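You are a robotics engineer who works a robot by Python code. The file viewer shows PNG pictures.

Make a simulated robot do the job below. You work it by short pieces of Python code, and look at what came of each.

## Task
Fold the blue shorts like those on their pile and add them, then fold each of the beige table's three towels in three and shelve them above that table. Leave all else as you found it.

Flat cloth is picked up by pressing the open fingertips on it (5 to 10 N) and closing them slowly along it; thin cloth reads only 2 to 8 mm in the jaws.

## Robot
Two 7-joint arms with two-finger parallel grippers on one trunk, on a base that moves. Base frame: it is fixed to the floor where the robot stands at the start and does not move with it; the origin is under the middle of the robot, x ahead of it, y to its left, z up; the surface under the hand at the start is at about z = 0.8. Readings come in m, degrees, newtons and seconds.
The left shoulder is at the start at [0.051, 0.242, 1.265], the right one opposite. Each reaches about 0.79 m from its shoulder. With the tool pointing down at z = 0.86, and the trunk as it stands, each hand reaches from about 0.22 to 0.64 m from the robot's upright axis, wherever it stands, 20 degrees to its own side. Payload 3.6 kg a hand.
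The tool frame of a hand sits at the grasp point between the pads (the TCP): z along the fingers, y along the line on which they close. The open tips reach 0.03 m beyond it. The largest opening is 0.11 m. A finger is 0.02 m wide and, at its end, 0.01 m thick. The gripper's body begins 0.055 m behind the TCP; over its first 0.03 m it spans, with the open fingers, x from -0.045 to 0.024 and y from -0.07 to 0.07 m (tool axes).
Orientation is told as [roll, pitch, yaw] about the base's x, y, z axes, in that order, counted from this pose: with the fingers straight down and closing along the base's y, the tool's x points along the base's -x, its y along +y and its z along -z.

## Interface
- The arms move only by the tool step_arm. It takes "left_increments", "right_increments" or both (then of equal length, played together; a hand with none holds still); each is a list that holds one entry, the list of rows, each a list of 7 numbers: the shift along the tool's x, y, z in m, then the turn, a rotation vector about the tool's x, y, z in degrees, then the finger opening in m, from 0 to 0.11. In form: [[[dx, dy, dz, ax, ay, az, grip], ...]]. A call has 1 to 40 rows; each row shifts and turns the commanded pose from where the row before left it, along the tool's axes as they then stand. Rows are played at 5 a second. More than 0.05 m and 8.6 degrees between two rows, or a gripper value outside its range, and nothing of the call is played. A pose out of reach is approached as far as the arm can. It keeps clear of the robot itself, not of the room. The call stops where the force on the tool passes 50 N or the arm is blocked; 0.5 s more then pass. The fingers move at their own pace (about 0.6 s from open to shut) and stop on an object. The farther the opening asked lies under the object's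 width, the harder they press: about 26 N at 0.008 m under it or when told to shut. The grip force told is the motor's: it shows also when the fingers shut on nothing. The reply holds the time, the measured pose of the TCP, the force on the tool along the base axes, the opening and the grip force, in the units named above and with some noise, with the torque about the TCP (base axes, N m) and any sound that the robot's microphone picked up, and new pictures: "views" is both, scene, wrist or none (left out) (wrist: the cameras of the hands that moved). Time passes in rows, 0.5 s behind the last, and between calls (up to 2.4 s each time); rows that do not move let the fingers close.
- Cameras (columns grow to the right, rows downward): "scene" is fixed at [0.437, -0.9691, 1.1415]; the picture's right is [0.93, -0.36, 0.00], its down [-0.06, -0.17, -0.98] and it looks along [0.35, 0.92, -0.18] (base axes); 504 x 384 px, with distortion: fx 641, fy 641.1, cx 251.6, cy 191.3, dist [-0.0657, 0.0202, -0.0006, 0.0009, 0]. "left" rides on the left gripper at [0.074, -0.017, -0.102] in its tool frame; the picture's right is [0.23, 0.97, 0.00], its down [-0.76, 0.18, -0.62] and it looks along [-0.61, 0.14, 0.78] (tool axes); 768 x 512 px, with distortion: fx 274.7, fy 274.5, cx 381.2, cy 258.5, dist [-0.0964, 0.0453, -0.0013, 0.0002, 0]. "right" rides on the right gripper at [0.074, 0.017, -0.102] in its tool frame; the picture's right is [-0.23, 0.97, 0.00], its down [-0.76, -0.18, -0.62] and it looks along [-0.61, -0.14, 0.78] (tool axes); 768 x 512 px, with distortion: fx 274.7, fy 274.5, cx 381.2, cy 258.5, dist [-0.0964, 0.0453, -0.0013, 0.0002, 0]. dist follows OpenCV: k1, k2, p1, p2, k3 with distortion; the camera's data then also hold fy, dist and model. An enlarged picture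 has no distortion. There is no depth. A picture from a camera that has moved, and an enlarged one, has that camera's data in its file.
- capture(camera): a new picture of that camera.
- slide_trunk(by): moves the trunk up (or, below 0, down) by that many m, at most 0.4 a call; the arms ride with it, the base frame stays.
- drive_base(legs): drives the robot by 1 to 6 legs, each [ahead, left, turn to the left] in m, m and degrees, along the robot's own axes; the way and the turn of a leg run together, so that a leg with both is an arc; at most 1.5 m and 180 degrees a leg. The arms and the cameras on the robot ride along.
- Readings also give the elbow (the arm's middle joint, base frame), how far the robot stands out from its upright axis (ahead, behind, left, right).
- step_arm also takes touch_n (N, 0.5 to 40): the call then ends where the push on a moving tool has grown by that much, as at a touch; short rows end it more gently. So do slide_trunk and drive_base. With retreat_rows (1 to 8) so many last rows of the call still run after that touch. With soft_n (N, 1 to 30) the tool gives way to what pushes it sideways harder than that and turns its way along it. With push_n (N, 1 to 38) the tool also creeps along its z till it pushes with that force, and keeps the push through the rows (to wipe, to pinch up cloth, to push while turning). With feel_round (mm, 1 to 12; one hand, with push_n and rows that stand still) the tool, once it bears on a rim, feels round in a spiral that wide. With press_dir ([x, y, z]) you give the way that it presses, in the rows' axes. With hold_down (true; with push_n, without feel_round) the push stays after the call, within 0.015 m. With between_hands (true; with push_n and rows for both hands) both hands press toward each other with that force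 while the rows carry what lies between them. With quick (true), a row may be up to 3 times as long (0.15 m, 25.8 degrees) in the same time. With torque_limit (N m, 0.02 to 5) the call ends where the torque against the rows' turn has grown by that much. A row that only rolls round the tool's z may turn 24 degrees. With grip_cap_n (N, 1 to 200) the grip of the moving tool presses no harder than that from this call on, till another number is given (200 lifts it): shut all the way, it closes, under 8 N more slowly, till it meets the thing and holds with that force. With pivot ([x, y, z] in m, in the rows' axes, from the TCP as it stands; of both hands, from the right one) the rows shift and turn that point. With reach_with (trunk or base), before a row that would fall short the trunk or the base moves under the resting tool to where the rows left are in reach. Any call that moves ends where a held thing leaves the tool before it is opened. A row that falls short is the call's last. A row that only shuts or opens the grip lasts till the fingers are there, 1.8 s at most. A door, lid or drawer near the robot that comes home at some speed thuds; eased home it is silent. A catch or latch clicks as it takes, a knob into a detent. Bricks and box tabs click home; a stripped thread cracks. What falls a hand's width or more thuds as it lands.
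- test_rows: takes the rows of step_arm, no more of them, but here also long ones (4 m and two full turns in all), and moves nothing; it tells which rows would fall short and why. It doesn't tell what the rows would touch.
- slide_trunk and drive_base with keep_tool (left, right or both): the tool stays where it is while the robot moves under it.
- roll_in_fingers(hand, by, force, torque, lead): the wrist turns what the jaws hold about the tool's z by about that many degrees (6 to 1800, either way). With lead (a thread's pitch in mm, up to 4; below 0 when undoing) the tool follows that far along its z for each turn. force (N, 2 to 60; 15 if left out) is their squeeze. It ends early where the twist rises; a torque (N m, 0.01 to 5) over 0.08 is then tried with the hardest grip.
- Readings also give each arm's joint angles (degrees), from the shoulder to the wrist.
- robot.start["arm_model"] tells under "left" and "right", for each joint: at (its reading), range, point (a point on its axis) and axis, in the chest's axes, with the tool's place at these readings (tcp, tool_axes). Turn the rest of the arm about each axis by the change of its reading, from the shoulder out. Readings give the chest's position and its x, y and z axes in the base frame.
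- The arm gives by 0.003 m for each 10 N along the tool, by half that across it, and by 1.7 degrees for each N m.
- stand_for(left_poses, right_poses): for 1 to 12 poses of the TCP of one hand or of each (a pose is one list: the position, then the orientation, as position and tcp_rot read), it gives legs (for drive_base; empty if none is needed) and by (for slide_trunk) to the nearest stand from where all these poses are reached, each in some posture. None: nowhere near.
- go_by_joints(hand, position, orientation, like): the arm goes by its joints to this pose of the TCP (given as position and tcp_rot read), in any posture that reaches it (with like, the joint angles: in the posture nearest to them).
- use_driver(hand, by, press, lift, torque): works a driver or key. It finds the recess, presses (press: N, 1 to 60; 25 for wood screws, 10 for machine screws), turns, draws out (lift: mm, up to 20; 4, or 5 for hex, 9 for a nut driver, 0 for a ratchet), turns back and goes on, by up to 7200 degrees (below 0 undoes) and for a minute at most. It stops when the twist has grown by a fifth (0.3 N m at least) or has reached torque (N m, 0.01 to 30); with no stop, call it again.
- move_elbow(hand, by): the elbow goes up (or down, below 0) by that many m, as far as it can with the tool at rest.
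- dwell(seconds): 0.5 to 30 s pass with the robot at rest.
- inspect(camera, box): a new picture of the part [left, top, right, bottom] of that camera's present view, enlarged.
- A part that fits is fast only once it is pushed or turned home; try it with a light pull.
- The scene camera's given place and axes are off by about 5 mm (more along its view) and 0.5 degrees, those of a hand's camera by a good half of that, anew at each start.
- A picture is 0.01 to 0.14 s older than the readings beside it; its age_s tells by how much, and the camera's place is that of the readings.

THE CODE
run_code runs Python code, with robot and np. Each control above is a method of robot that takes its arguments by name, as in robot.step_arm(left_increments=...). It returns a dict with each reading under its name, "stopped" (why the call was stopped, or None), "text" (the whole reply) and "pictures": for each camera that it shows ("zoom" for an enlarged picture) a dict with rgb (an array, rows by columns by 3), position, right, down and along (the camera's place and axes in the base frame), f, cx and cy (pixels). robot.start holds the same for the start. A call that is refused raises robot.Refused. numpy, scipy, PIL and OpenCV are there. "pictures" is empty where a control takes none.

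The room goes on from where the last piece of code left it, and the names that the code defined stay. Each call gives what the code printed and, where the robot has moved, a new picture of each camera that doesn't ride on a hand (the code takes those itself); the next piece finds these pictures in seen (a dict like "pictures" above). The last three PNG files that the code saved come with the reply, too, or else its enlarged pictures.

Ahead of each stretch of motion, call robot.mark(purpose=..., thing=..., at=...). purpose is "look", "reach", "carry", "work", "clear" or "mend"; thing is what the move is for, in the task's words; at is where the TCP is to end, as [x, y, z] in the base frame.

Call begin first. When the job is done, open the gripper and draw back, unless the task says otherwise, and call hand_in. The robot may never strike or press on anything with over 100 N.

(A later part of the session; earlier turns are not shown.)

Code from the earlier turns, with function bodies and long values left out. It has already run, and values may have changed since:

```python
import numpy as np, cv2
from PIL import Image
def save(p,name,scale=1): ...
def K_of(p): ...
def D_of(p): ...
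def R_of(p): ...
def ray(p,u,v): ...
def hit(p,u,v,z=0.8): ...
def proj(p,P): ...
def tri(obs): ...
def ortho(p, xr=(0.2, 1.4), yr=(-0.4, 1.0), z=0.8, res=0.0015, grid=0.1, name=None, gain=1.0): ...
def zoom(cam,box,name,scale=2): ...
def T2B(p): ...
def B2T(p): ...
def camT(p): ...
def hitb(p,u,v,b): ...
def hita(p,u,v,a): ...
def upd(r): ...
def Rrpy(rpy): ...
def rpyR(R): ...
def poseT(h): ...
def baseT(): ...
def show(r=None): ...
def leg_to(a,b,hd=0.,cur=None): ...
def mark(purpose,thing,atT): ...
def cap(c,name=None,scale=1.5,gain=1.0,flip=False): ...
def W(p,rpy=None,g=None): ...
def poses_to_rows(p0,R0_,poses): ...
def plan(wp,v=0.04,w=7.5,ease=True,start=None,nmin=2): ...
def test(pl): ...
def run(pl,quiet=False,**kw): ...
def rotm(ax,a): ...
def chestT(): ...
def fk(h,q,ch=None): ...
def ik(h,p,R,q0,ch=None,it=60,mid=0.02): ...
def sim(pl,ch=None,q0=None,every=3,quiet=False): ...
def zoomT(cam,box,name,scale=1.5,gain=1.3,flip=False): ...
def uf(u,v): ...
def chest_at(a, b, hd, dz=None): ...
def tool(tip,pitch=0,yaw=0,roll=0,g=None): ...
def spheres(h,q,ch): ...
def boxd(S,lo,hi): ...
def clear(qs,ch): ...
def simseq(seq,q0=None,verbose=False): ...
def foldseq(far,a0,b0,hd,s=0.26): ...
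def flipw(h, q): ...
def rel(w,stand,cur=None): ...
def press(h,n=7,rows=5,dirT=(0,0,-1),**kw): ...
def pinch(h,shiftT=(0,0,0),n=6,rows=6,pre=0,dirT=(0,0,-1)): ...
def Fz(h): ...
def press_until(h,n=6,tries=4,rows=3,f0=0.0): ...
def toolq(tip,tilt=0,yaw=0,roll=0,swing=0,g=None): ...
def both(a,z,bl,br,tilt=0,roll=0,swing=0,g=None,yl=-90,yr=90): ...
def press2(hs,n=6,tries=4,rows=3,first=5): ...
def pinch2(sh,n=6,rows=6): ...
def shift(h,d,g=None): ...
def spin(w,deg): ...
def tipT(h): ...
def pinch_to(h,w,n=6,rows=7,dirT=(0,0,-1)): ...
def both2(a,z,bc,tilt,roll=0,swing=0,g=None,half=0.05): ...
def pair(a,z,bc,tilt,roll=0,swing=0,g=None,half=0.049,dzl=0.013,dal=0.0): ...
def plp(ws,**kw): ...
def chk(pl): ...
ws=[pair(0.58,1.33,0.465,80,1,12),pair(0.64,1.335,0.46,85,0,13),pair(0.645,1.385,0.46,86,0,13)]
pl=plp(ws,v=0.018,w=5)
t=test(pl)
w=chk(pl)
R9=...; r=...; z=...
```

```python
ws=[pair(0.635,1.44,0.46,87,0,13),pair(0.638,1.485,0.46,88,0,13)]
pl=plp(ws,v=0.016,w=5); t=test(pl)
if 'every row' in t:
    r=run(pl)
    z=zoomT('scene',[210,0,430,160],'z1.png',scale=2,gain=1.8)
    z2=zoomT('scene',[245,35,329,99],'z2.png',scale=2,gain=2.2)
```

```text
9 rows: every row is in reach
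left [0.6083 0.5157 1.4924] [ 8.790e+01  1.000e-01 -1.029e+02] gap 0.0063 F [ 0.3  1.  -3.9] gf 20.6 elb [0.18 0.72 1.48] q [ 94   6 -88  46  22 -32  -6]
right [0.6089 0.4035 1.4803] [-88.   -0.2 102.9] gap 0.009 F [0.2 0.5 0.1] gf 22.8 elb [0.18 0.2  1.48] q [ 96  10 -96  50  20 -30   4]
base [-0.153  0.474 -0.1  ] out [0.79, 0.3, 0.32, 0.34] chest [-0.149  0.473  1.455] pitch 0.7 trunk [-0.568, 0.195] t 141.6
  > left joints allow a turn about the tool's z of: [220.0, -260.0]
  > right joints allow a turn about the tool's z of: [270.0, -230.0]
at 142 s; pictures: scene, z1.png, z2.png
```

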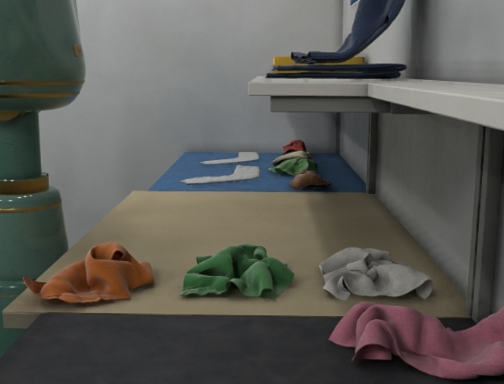

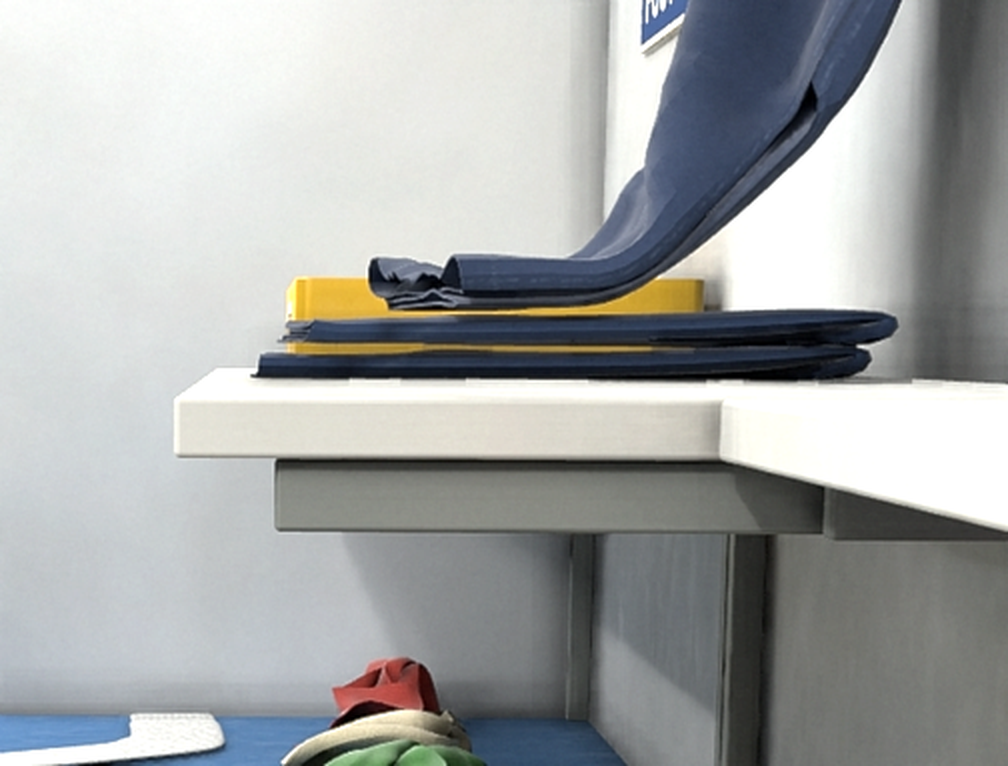

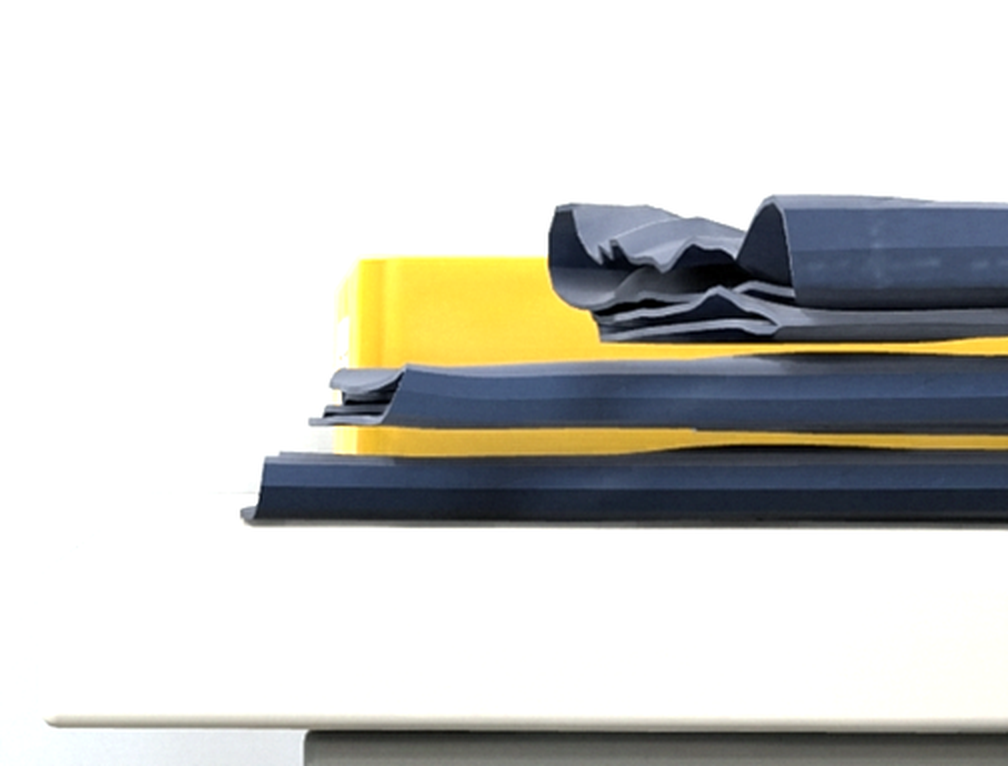

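```python
mark('work','blue shorts',[0.42,0.51,1.2])
ws=[pair(0.625,1.41,0.46,85,0,13,dzl=0.011),pair(0.59,1.325,0.461,80,0,12,dzl=0.008),pair(0.53,1.26,0.462,72,1,11,dzl=0.004,dal=-0.004)]
pl=plp(ws,v=0.02,w=5); t=test(pl); w=chk(pl)
if 'every row' in t:
    r=run(pl)
    L9=cap('left','l.png',gain=1.3,flip=True);R9=cap('right','r.png',gain=1.3,flip=True)
    z=zoomT('scene',[230,0,440,130],'z1.png',scale=2,gain=1.8)
```

```text
15 rows: every row is in reach
{'err': 0.0, 'ang': 0.0, 'arms': 0.049, 'shelf': 0.093, 'table': 0.42, 'elbow': 46.533, 'lim': 29.607}
left [0.5007 0.5166 1.2715] [  72.2   -1.  -101. ] gap 0.0063 F [ 0.1  0.9 -2.4] gf 20.7 elb [0.16 0.79 1.36] q [ 72  19 -86  80  18 -59   8]
right [0.5052 0.4074 1.2666] [-72.2  -1.2 101.1] gap 0.0092 F [-0.   0.5  0.8] gf 22.6 elb [0.16 0.14 1.39] q [ 78  22 -95  80  18 -55  15]
base [-0.153  0.474 -0.1  ] out [0.69, 0.3, 0.38, 0.4] chest [-0.149  0.473  1.455] pitch 0.7 trunk [-0.568, 0.195] t 145.7
  > left joints allow a turn about the tool's z of: [230.0, -190.0]
  > right joints allow a turn about the tool's z of: [220.0, -230.0]
at 146 s; pictures: scene, l.png, r.png, z1.png
```

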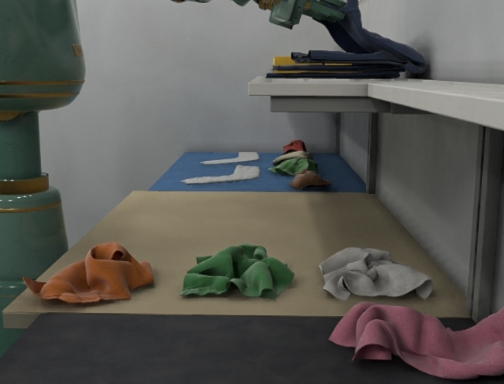

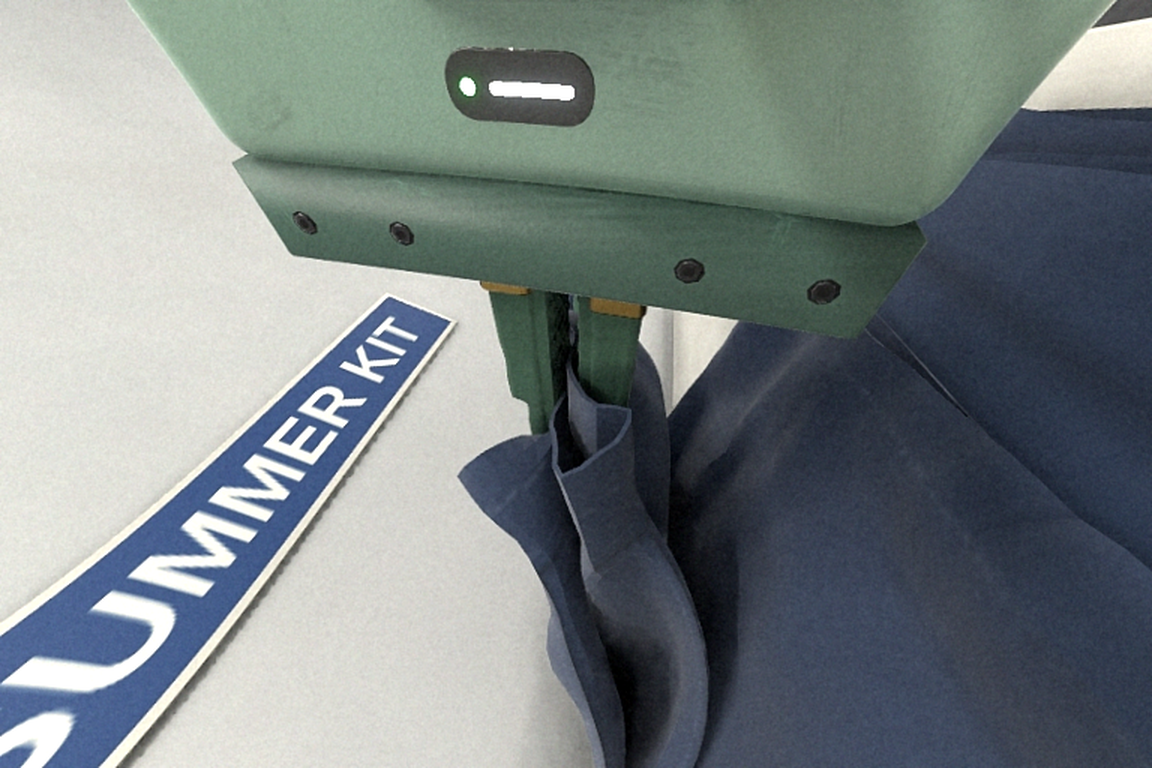

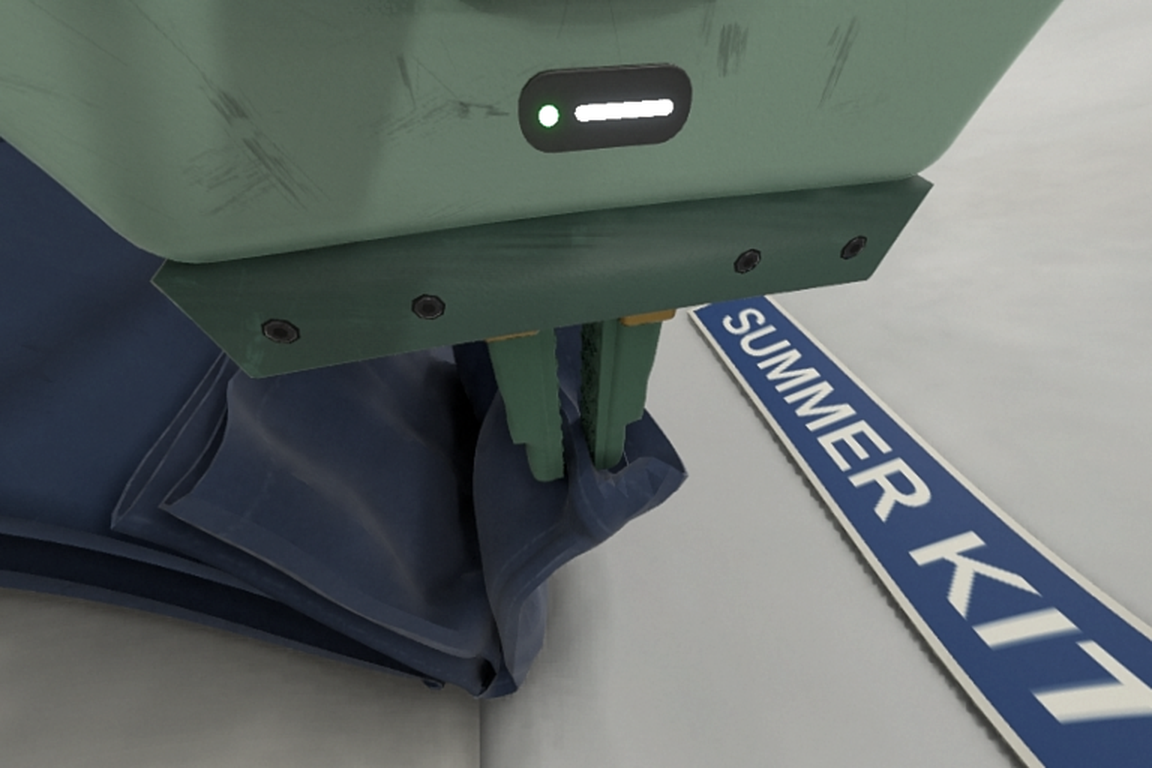

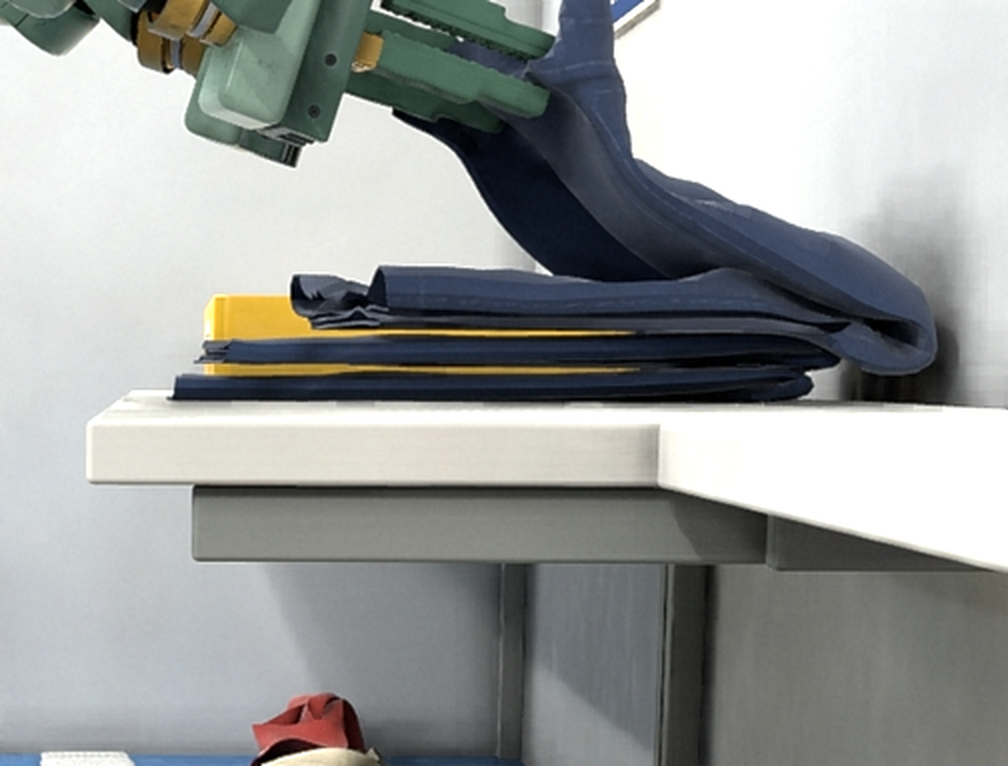

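```python
ws=[pair(0.48,1.24,0.462,70,1,10,dzl=0.002,dal=-0.006),pair(0.452,1.215,0.462,68,1,10,dzl=0.0,dal=-0.008),pair(0.445,1.192,0.462,66,1,10,dzl=0.0,dal=-0.008)]
pl=plp(ws,v=0.015,w=5); t=test(pl); w=chk(pl)
if 'every row' in t:
    r=run(pl)
    L9=cap('left','l.png',gain=1.3,flip=True);R9=cap('right','r.png',gain=1.3,flip=True)
    z=zoomT('scene',[230,0,440,130],'z1.png',scale=2,gain=1.8)
```

```text
10 rows: every row is in reach
{'err': 0.0, 'ang': 0.0, 'arms': 0.045, 'shelf': 0.041, 'table': 0.366, 'elbow': 81.924, 'lim': 42.783}
left [0.4139 0.5155 1.2045] [ 66.1  -0.9 -99.9] gap 0.0061 F [ 0.8  0.7 -1.9] gf 20.4 elb [0.14 0.81 1.32] q [ 64  24 -88  97  20 -75  16]
right [0.4212 0.4083 1.2044] [-66.   -0.9 100. ] gap 0.0094 F [-0.4  0.6  0.9] gf 23.5 elb [0.14 0.12 1.35] q [ 71  26 -96  97  21 -71  22]
base [-0.153  0.474 -0.1  ] out [0.61, 0.3, 0.4, 0.42] chest [-0.149  0.472  1.455] pitch 0.7 trunk [-0.568, 0.195] t 148.3
  > left joints allow a turn about the tool's z of: [240.0, -180.0]
  > right joints allow a turn about the tool's z of: [210.0, -240.0]
at 151 s; pictures: scene, l.png, r.png, z1.png
```

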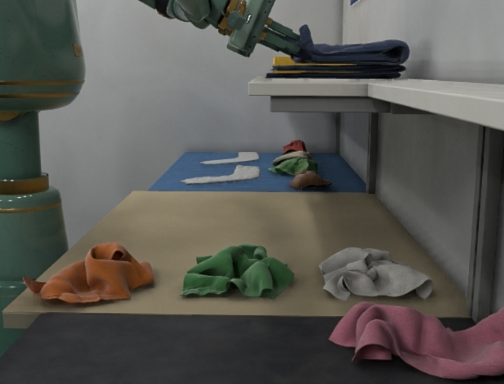

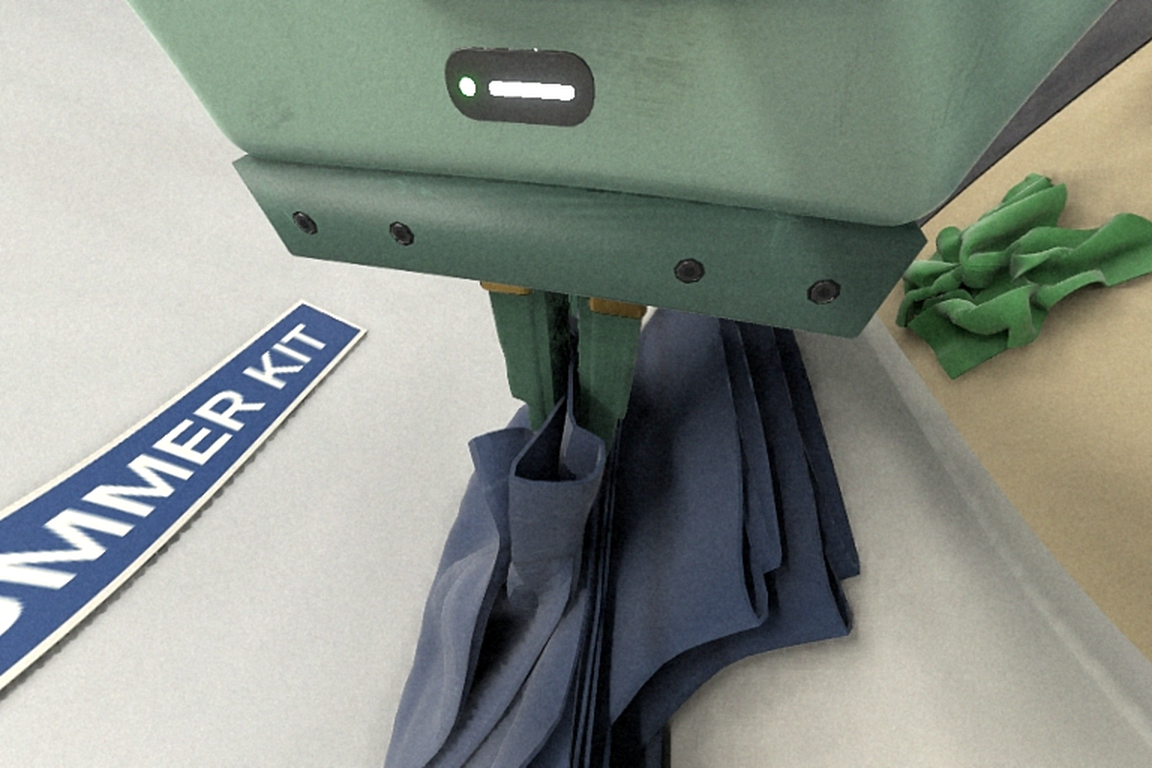

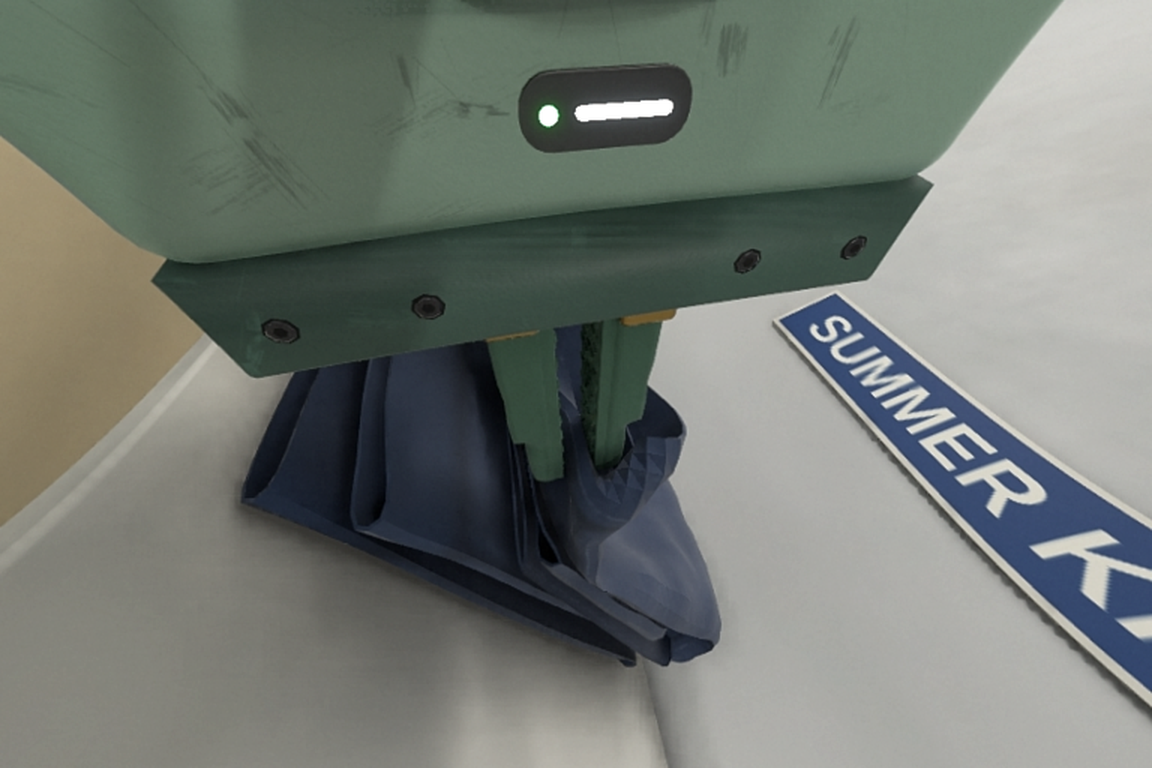

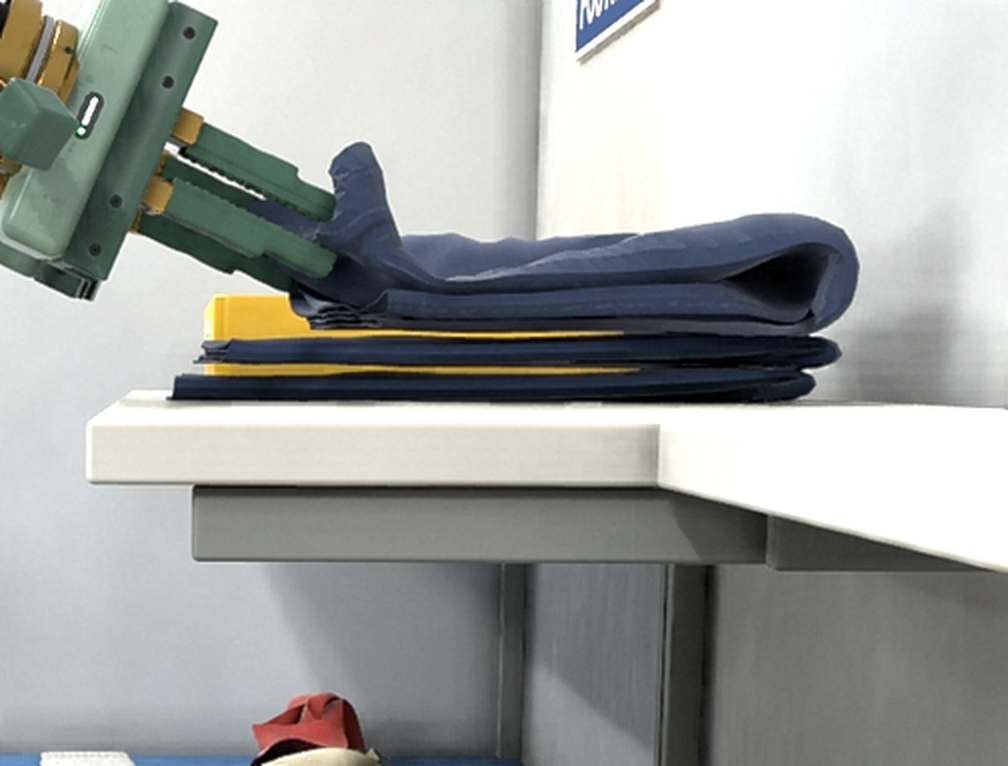

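```python
mark('clear','blue shorts',[0.25,0.55,1.3])
ws=[pair(0.441,1.197,0.462,67,1,10,dzl=0.0,dal=-0.008,g=0.025),pair(0.42,1.20,0.462,69,1,10,dzl=0.0,dal=-0.008,g=0.036),pair(0.36,1.207,0.462,70,1,10,dzl=0.0,dal=-0.008,g=0.036)]
pl=plp(ws,v=0.012,w=5); r=run(pl,quiet=True)
ws=[{'left':toolq([0.30,0.58,1.27],55,-60,0,-10,0.05),'right':toolq([0.30,0.37,1.27],55,60,0,10,0.05)}]
pl=plp(ws,v=0.03,w=7); t=test(pl); w=chk(pl)
if 'every row' in t:
    r=run(pl)
    L9=cap('left','l.png',gain=1.3,flip=True);R9=cap('right','r.png',gain=1.3,flip=True)
    z=zoomT('scene',[230,0,440,130],'z1.png',scale=2,gain=1.8)
```

```text
7 rows: every row is in reach
{'err': 0.0, 'ang': 0.0, 'arms': 0.054, 'shelf': 0.091, 'table': 0.381, 'elbow': 118.069, 'lim': 7.652}
left [0.2756 0.5842 1.2861] [ 51.6 -24.1 -81.9] gap 0.0502 F [ 0.3  1.  -2. ] gf 0.1 elb [0.08 0.88 1.3 ] q [  52   37  -63  136   52 -114   43]
right [0.2756 0.3665 1.2865] [-51.6 -24.1  81.6] gap 0.0502 F [-0.1  0.4  0.5] gf 0.0 elb [0.1  0.06 1.33] q [  61   38  -74  136   54 -112   50]
base [-0.153  0.474 -0.1  ] out [0.48, 0.3, 0.48, 0.48] chest [-0.149  0.473  1.454] pitch 0.7 trunk [-0.568, 0.195] t 155.2
  > left joints allow a turn about the tool's z of: [270.0, -170.0]
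  > right joints allow a turn about the tool's z of: [180.0, -270.0]
at 155 s; pictures: scene, l.png, r.png, z1.png
```

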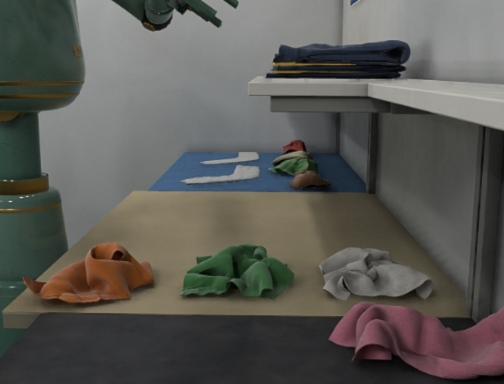

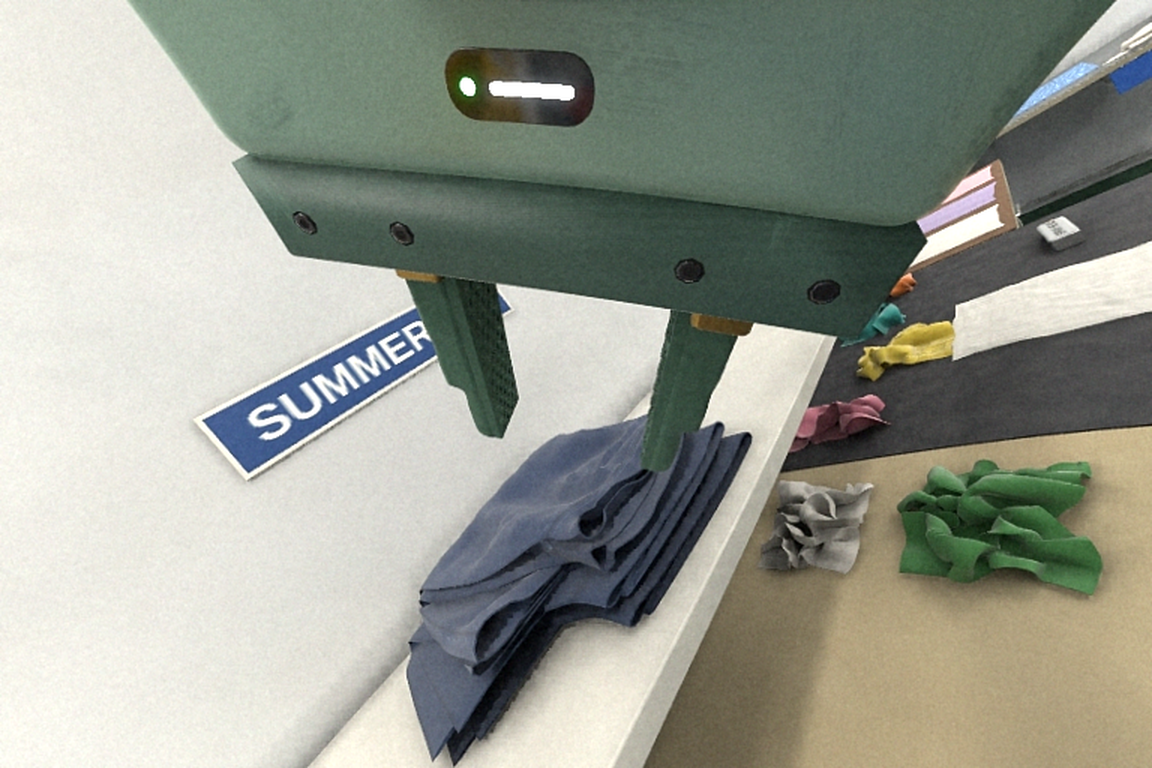

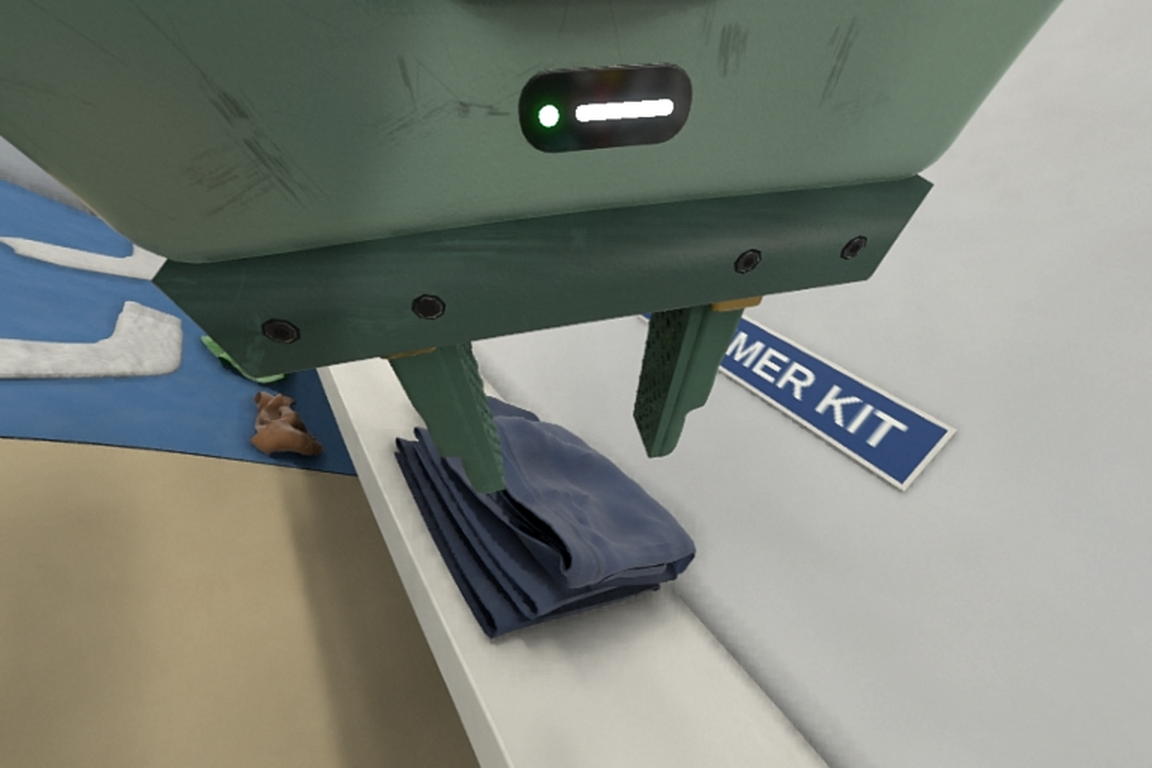

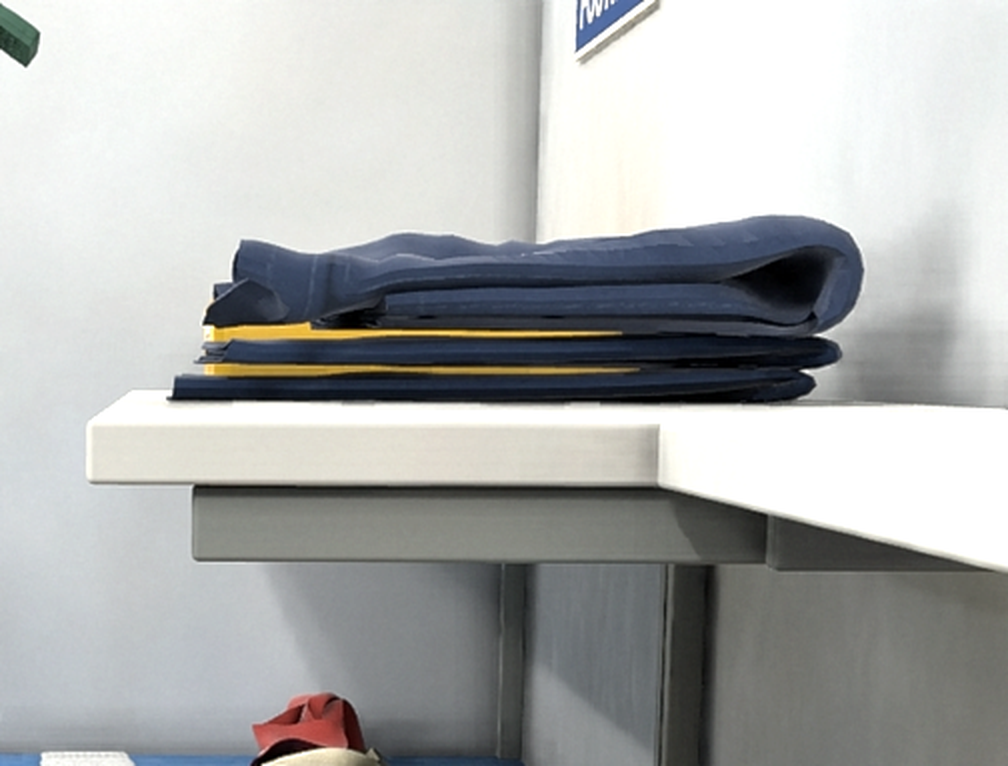

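```python
za=zoomT('left',[255,0,520,245],'z1.png',flip=True,gain=1.7)
zb=zoomT('right',[290,70,520,260],'z2.png',flip=True,gain=1.7)
a=ortho(L9,xr=(0.3,0.75),yr=(0.3,0.8),z=1.178,res=0.001,gain=1.6,grid=0.05);b=ortho(R9,xr=(0.3,0.75),yr=(0.3,0.8),z=1.178,res=0.001,gain=1.6,grid=0.05)
Image.fromarray(np.hstack([a,b])).save('o.png')
```

```text
at 155 s; pictures: z1.png, z2.png, o.png
```

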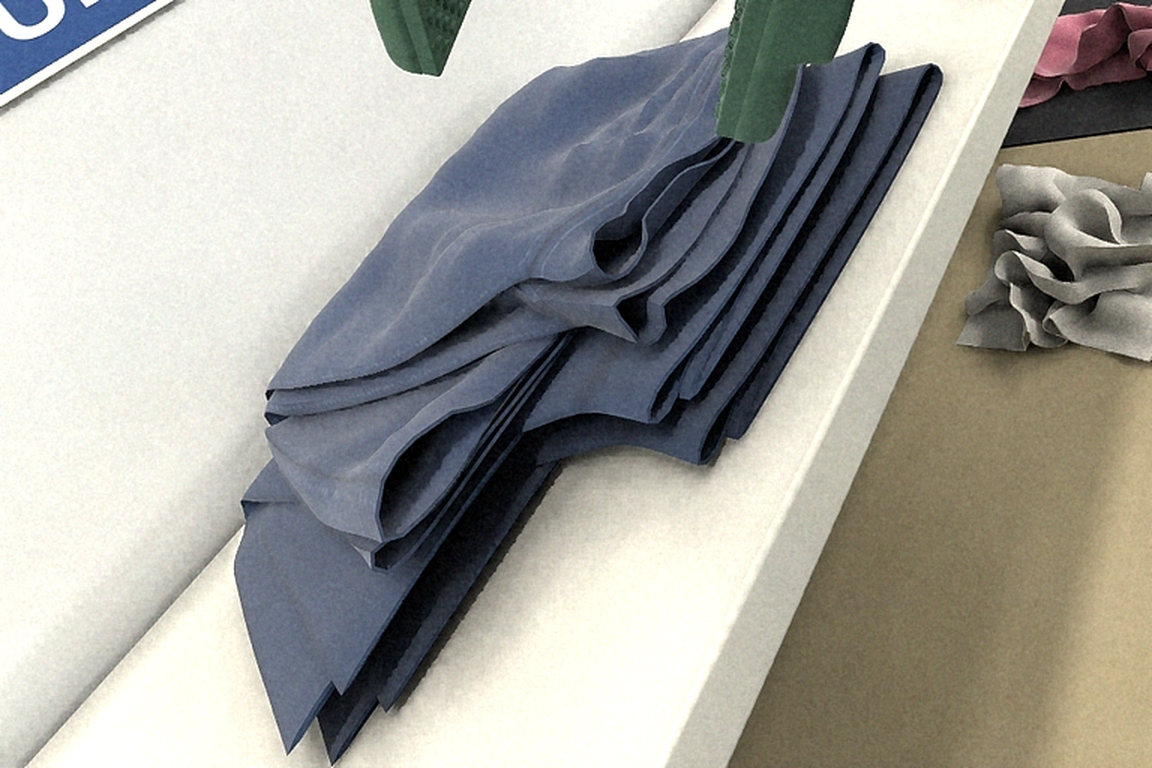

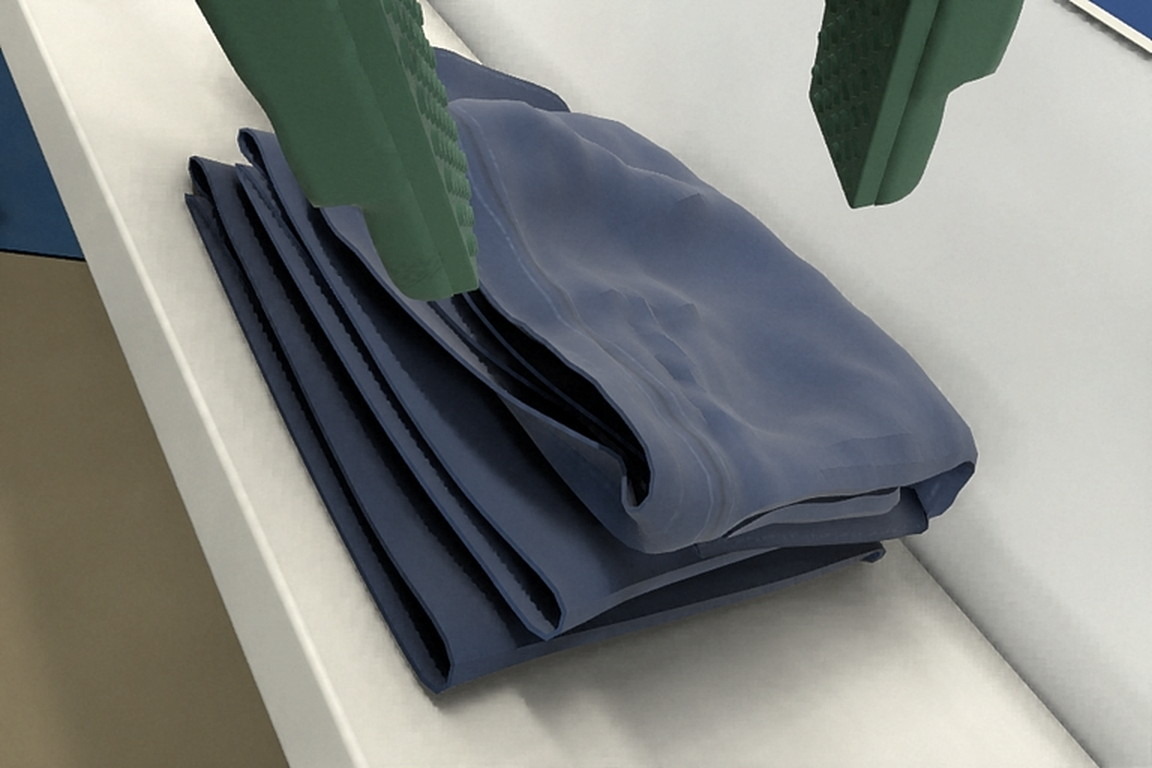

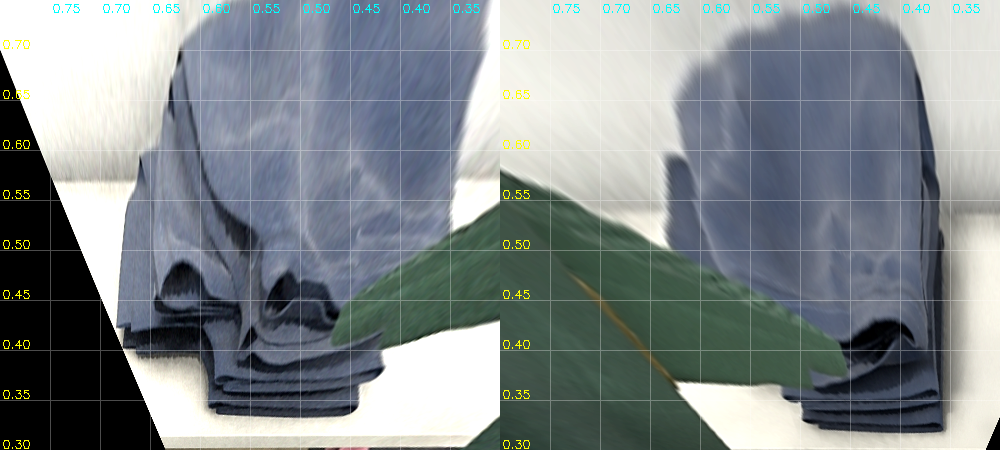

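```python
g0=zoomT('left',[20,100,280,220],'z1.png',flip=True,gain=1.5)
g1=zoomT('scene',[10,225,170,320],'z2.png',scale=2,gain=1.5)
g2=zoomT('scene',[170,225,440,320],'z3.png',scale=2,gain=1.5)
```

```text
at 155 s; pictures: z1.png, z2.png, z3.png
```

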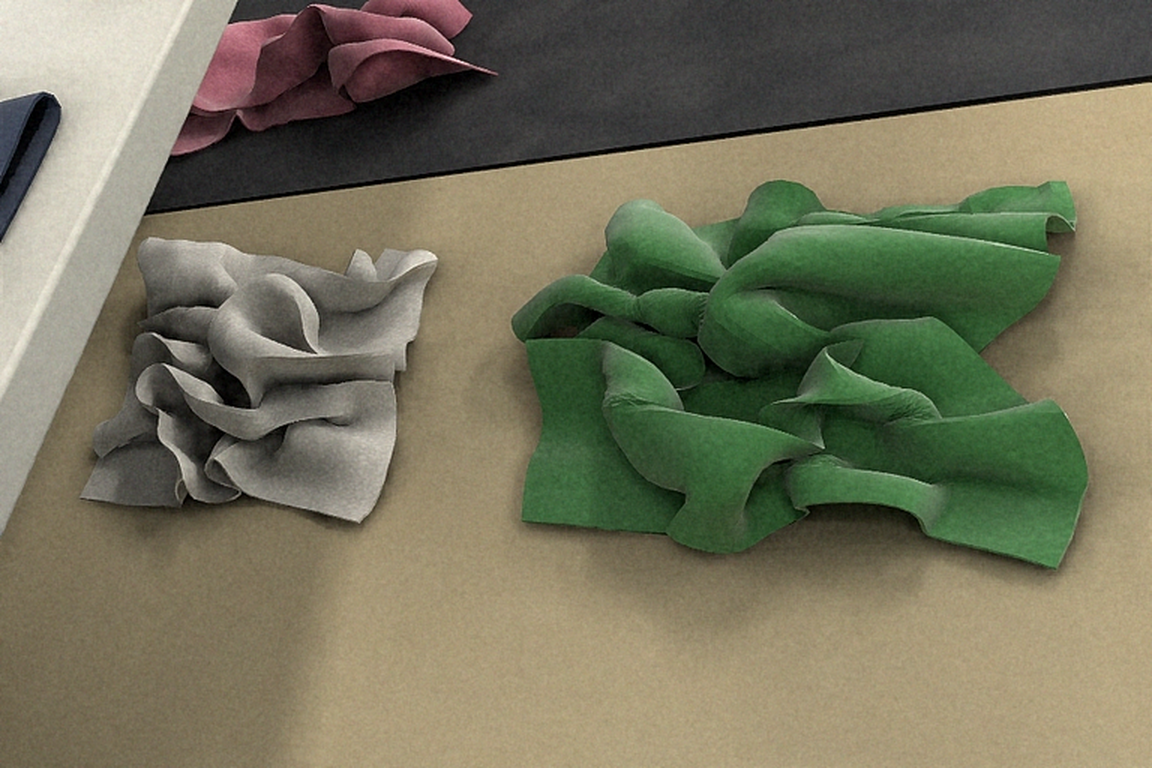

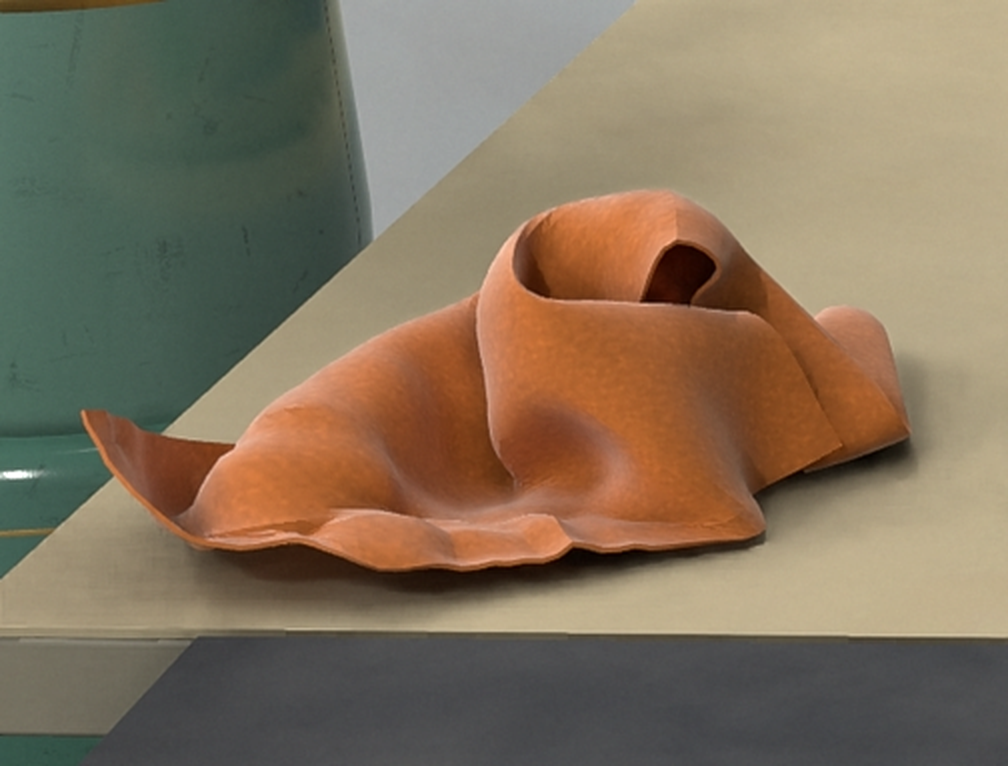

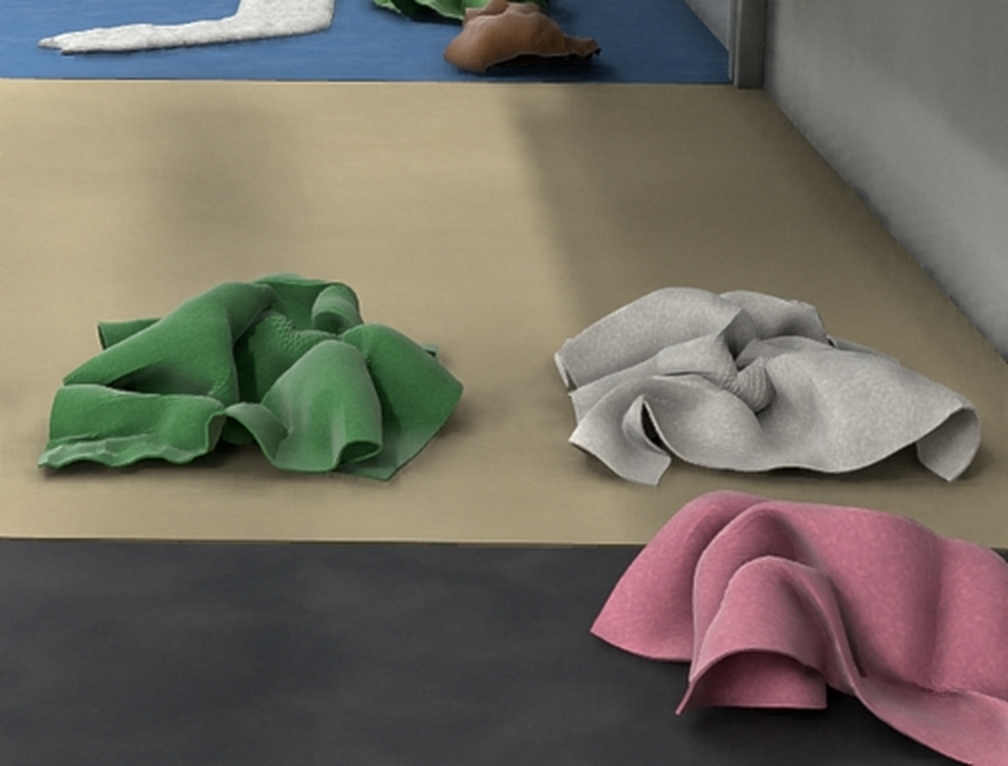

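```python
stand6=(-0.31,0.30,0)
mark('reach','orange towel',[0.1,0.3,1.0])
r=upd(robot.drive_base(legs=[leg_to(*stand6)])); show(r)
pl=plan({'left':[toolq([0.14,0.33,1.27],0,-80,-5,0,0.05)],'right':[toolq([0.07,0.07,1.27],5,15,0,0,0.05)]},v=0.035); t=test(pl); w=chk(pl)
if 'every row' in t:
    r=run(pl,quiet=True)
    La=cap('left');Ra=cap('right','r0.png',gain=1.3,flip=True)
    r=upd(robot.slide_trunk(by=-0.30)); show(r)
    Lb=cap('left','l.png',gain=1.3,flip=True);Rb=cap('right','r.png',gain=1.3,flip=True)
```

```text
left [0.1146 0.4123 1.2868] [ 51.5 -24.2 -81.7] gap 0.0502 F [-0.4  0.9 -1.8] gf 0.1 elb [-0.08  0.71  1.3 ] q [  52   37  -63  136   52 -114   43]
right [0.1145 0.1944 1.2865] [-51.7 -24.1  81.8] gap 0.0502 F [-0.1  0.4  0.5] gf 0.1 elb [-0.06 -0.11  1.33] q [  61   38  -74  136   54 -112   50]
base [-0.314  0.303  0.1  ] out [0.47, 0.31, 0.48, 0.48] chest [-0.31   0.299  1.454] pitch 0.6 trunk [-0.567, 0.196] t 157.8
12 rows: every row is in reach
{'err': 0.0, 'ang': 0.0, 'arms': 0.145, 'shelf': 0.267, 'table': 0.457, 'elbow': 87.823, 'lim': 7.953}
left [0.1405 0.3325 1.0006] [ -0.7  -4.9 -80. ] gap 0.0502 F [ 0.3  0.  -0.1] gf 0.1 elb [0.07 0.63 1.18] q [ 106   22  -89  103  129 -105   34]
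right [0.0676 0.0698 1.0007] [-1.3 -5.  15. ] gap 0.0502 F [-0.3 -0.   0.4] gf 0.0 elb [-0.05 -0.2   1.17] q [ 106   61  -87  135  129 -112   97]
base [-0.314  0.303  0.1  ] out [0.51, 0.31, 0.38, 0.56] chest [-0.249  0.299  1.154] pitch 10.3 trunk [-0.267, 0.496] t 164.8
at 165 s; pictures: scene, r0.png, l.png, r.png
```

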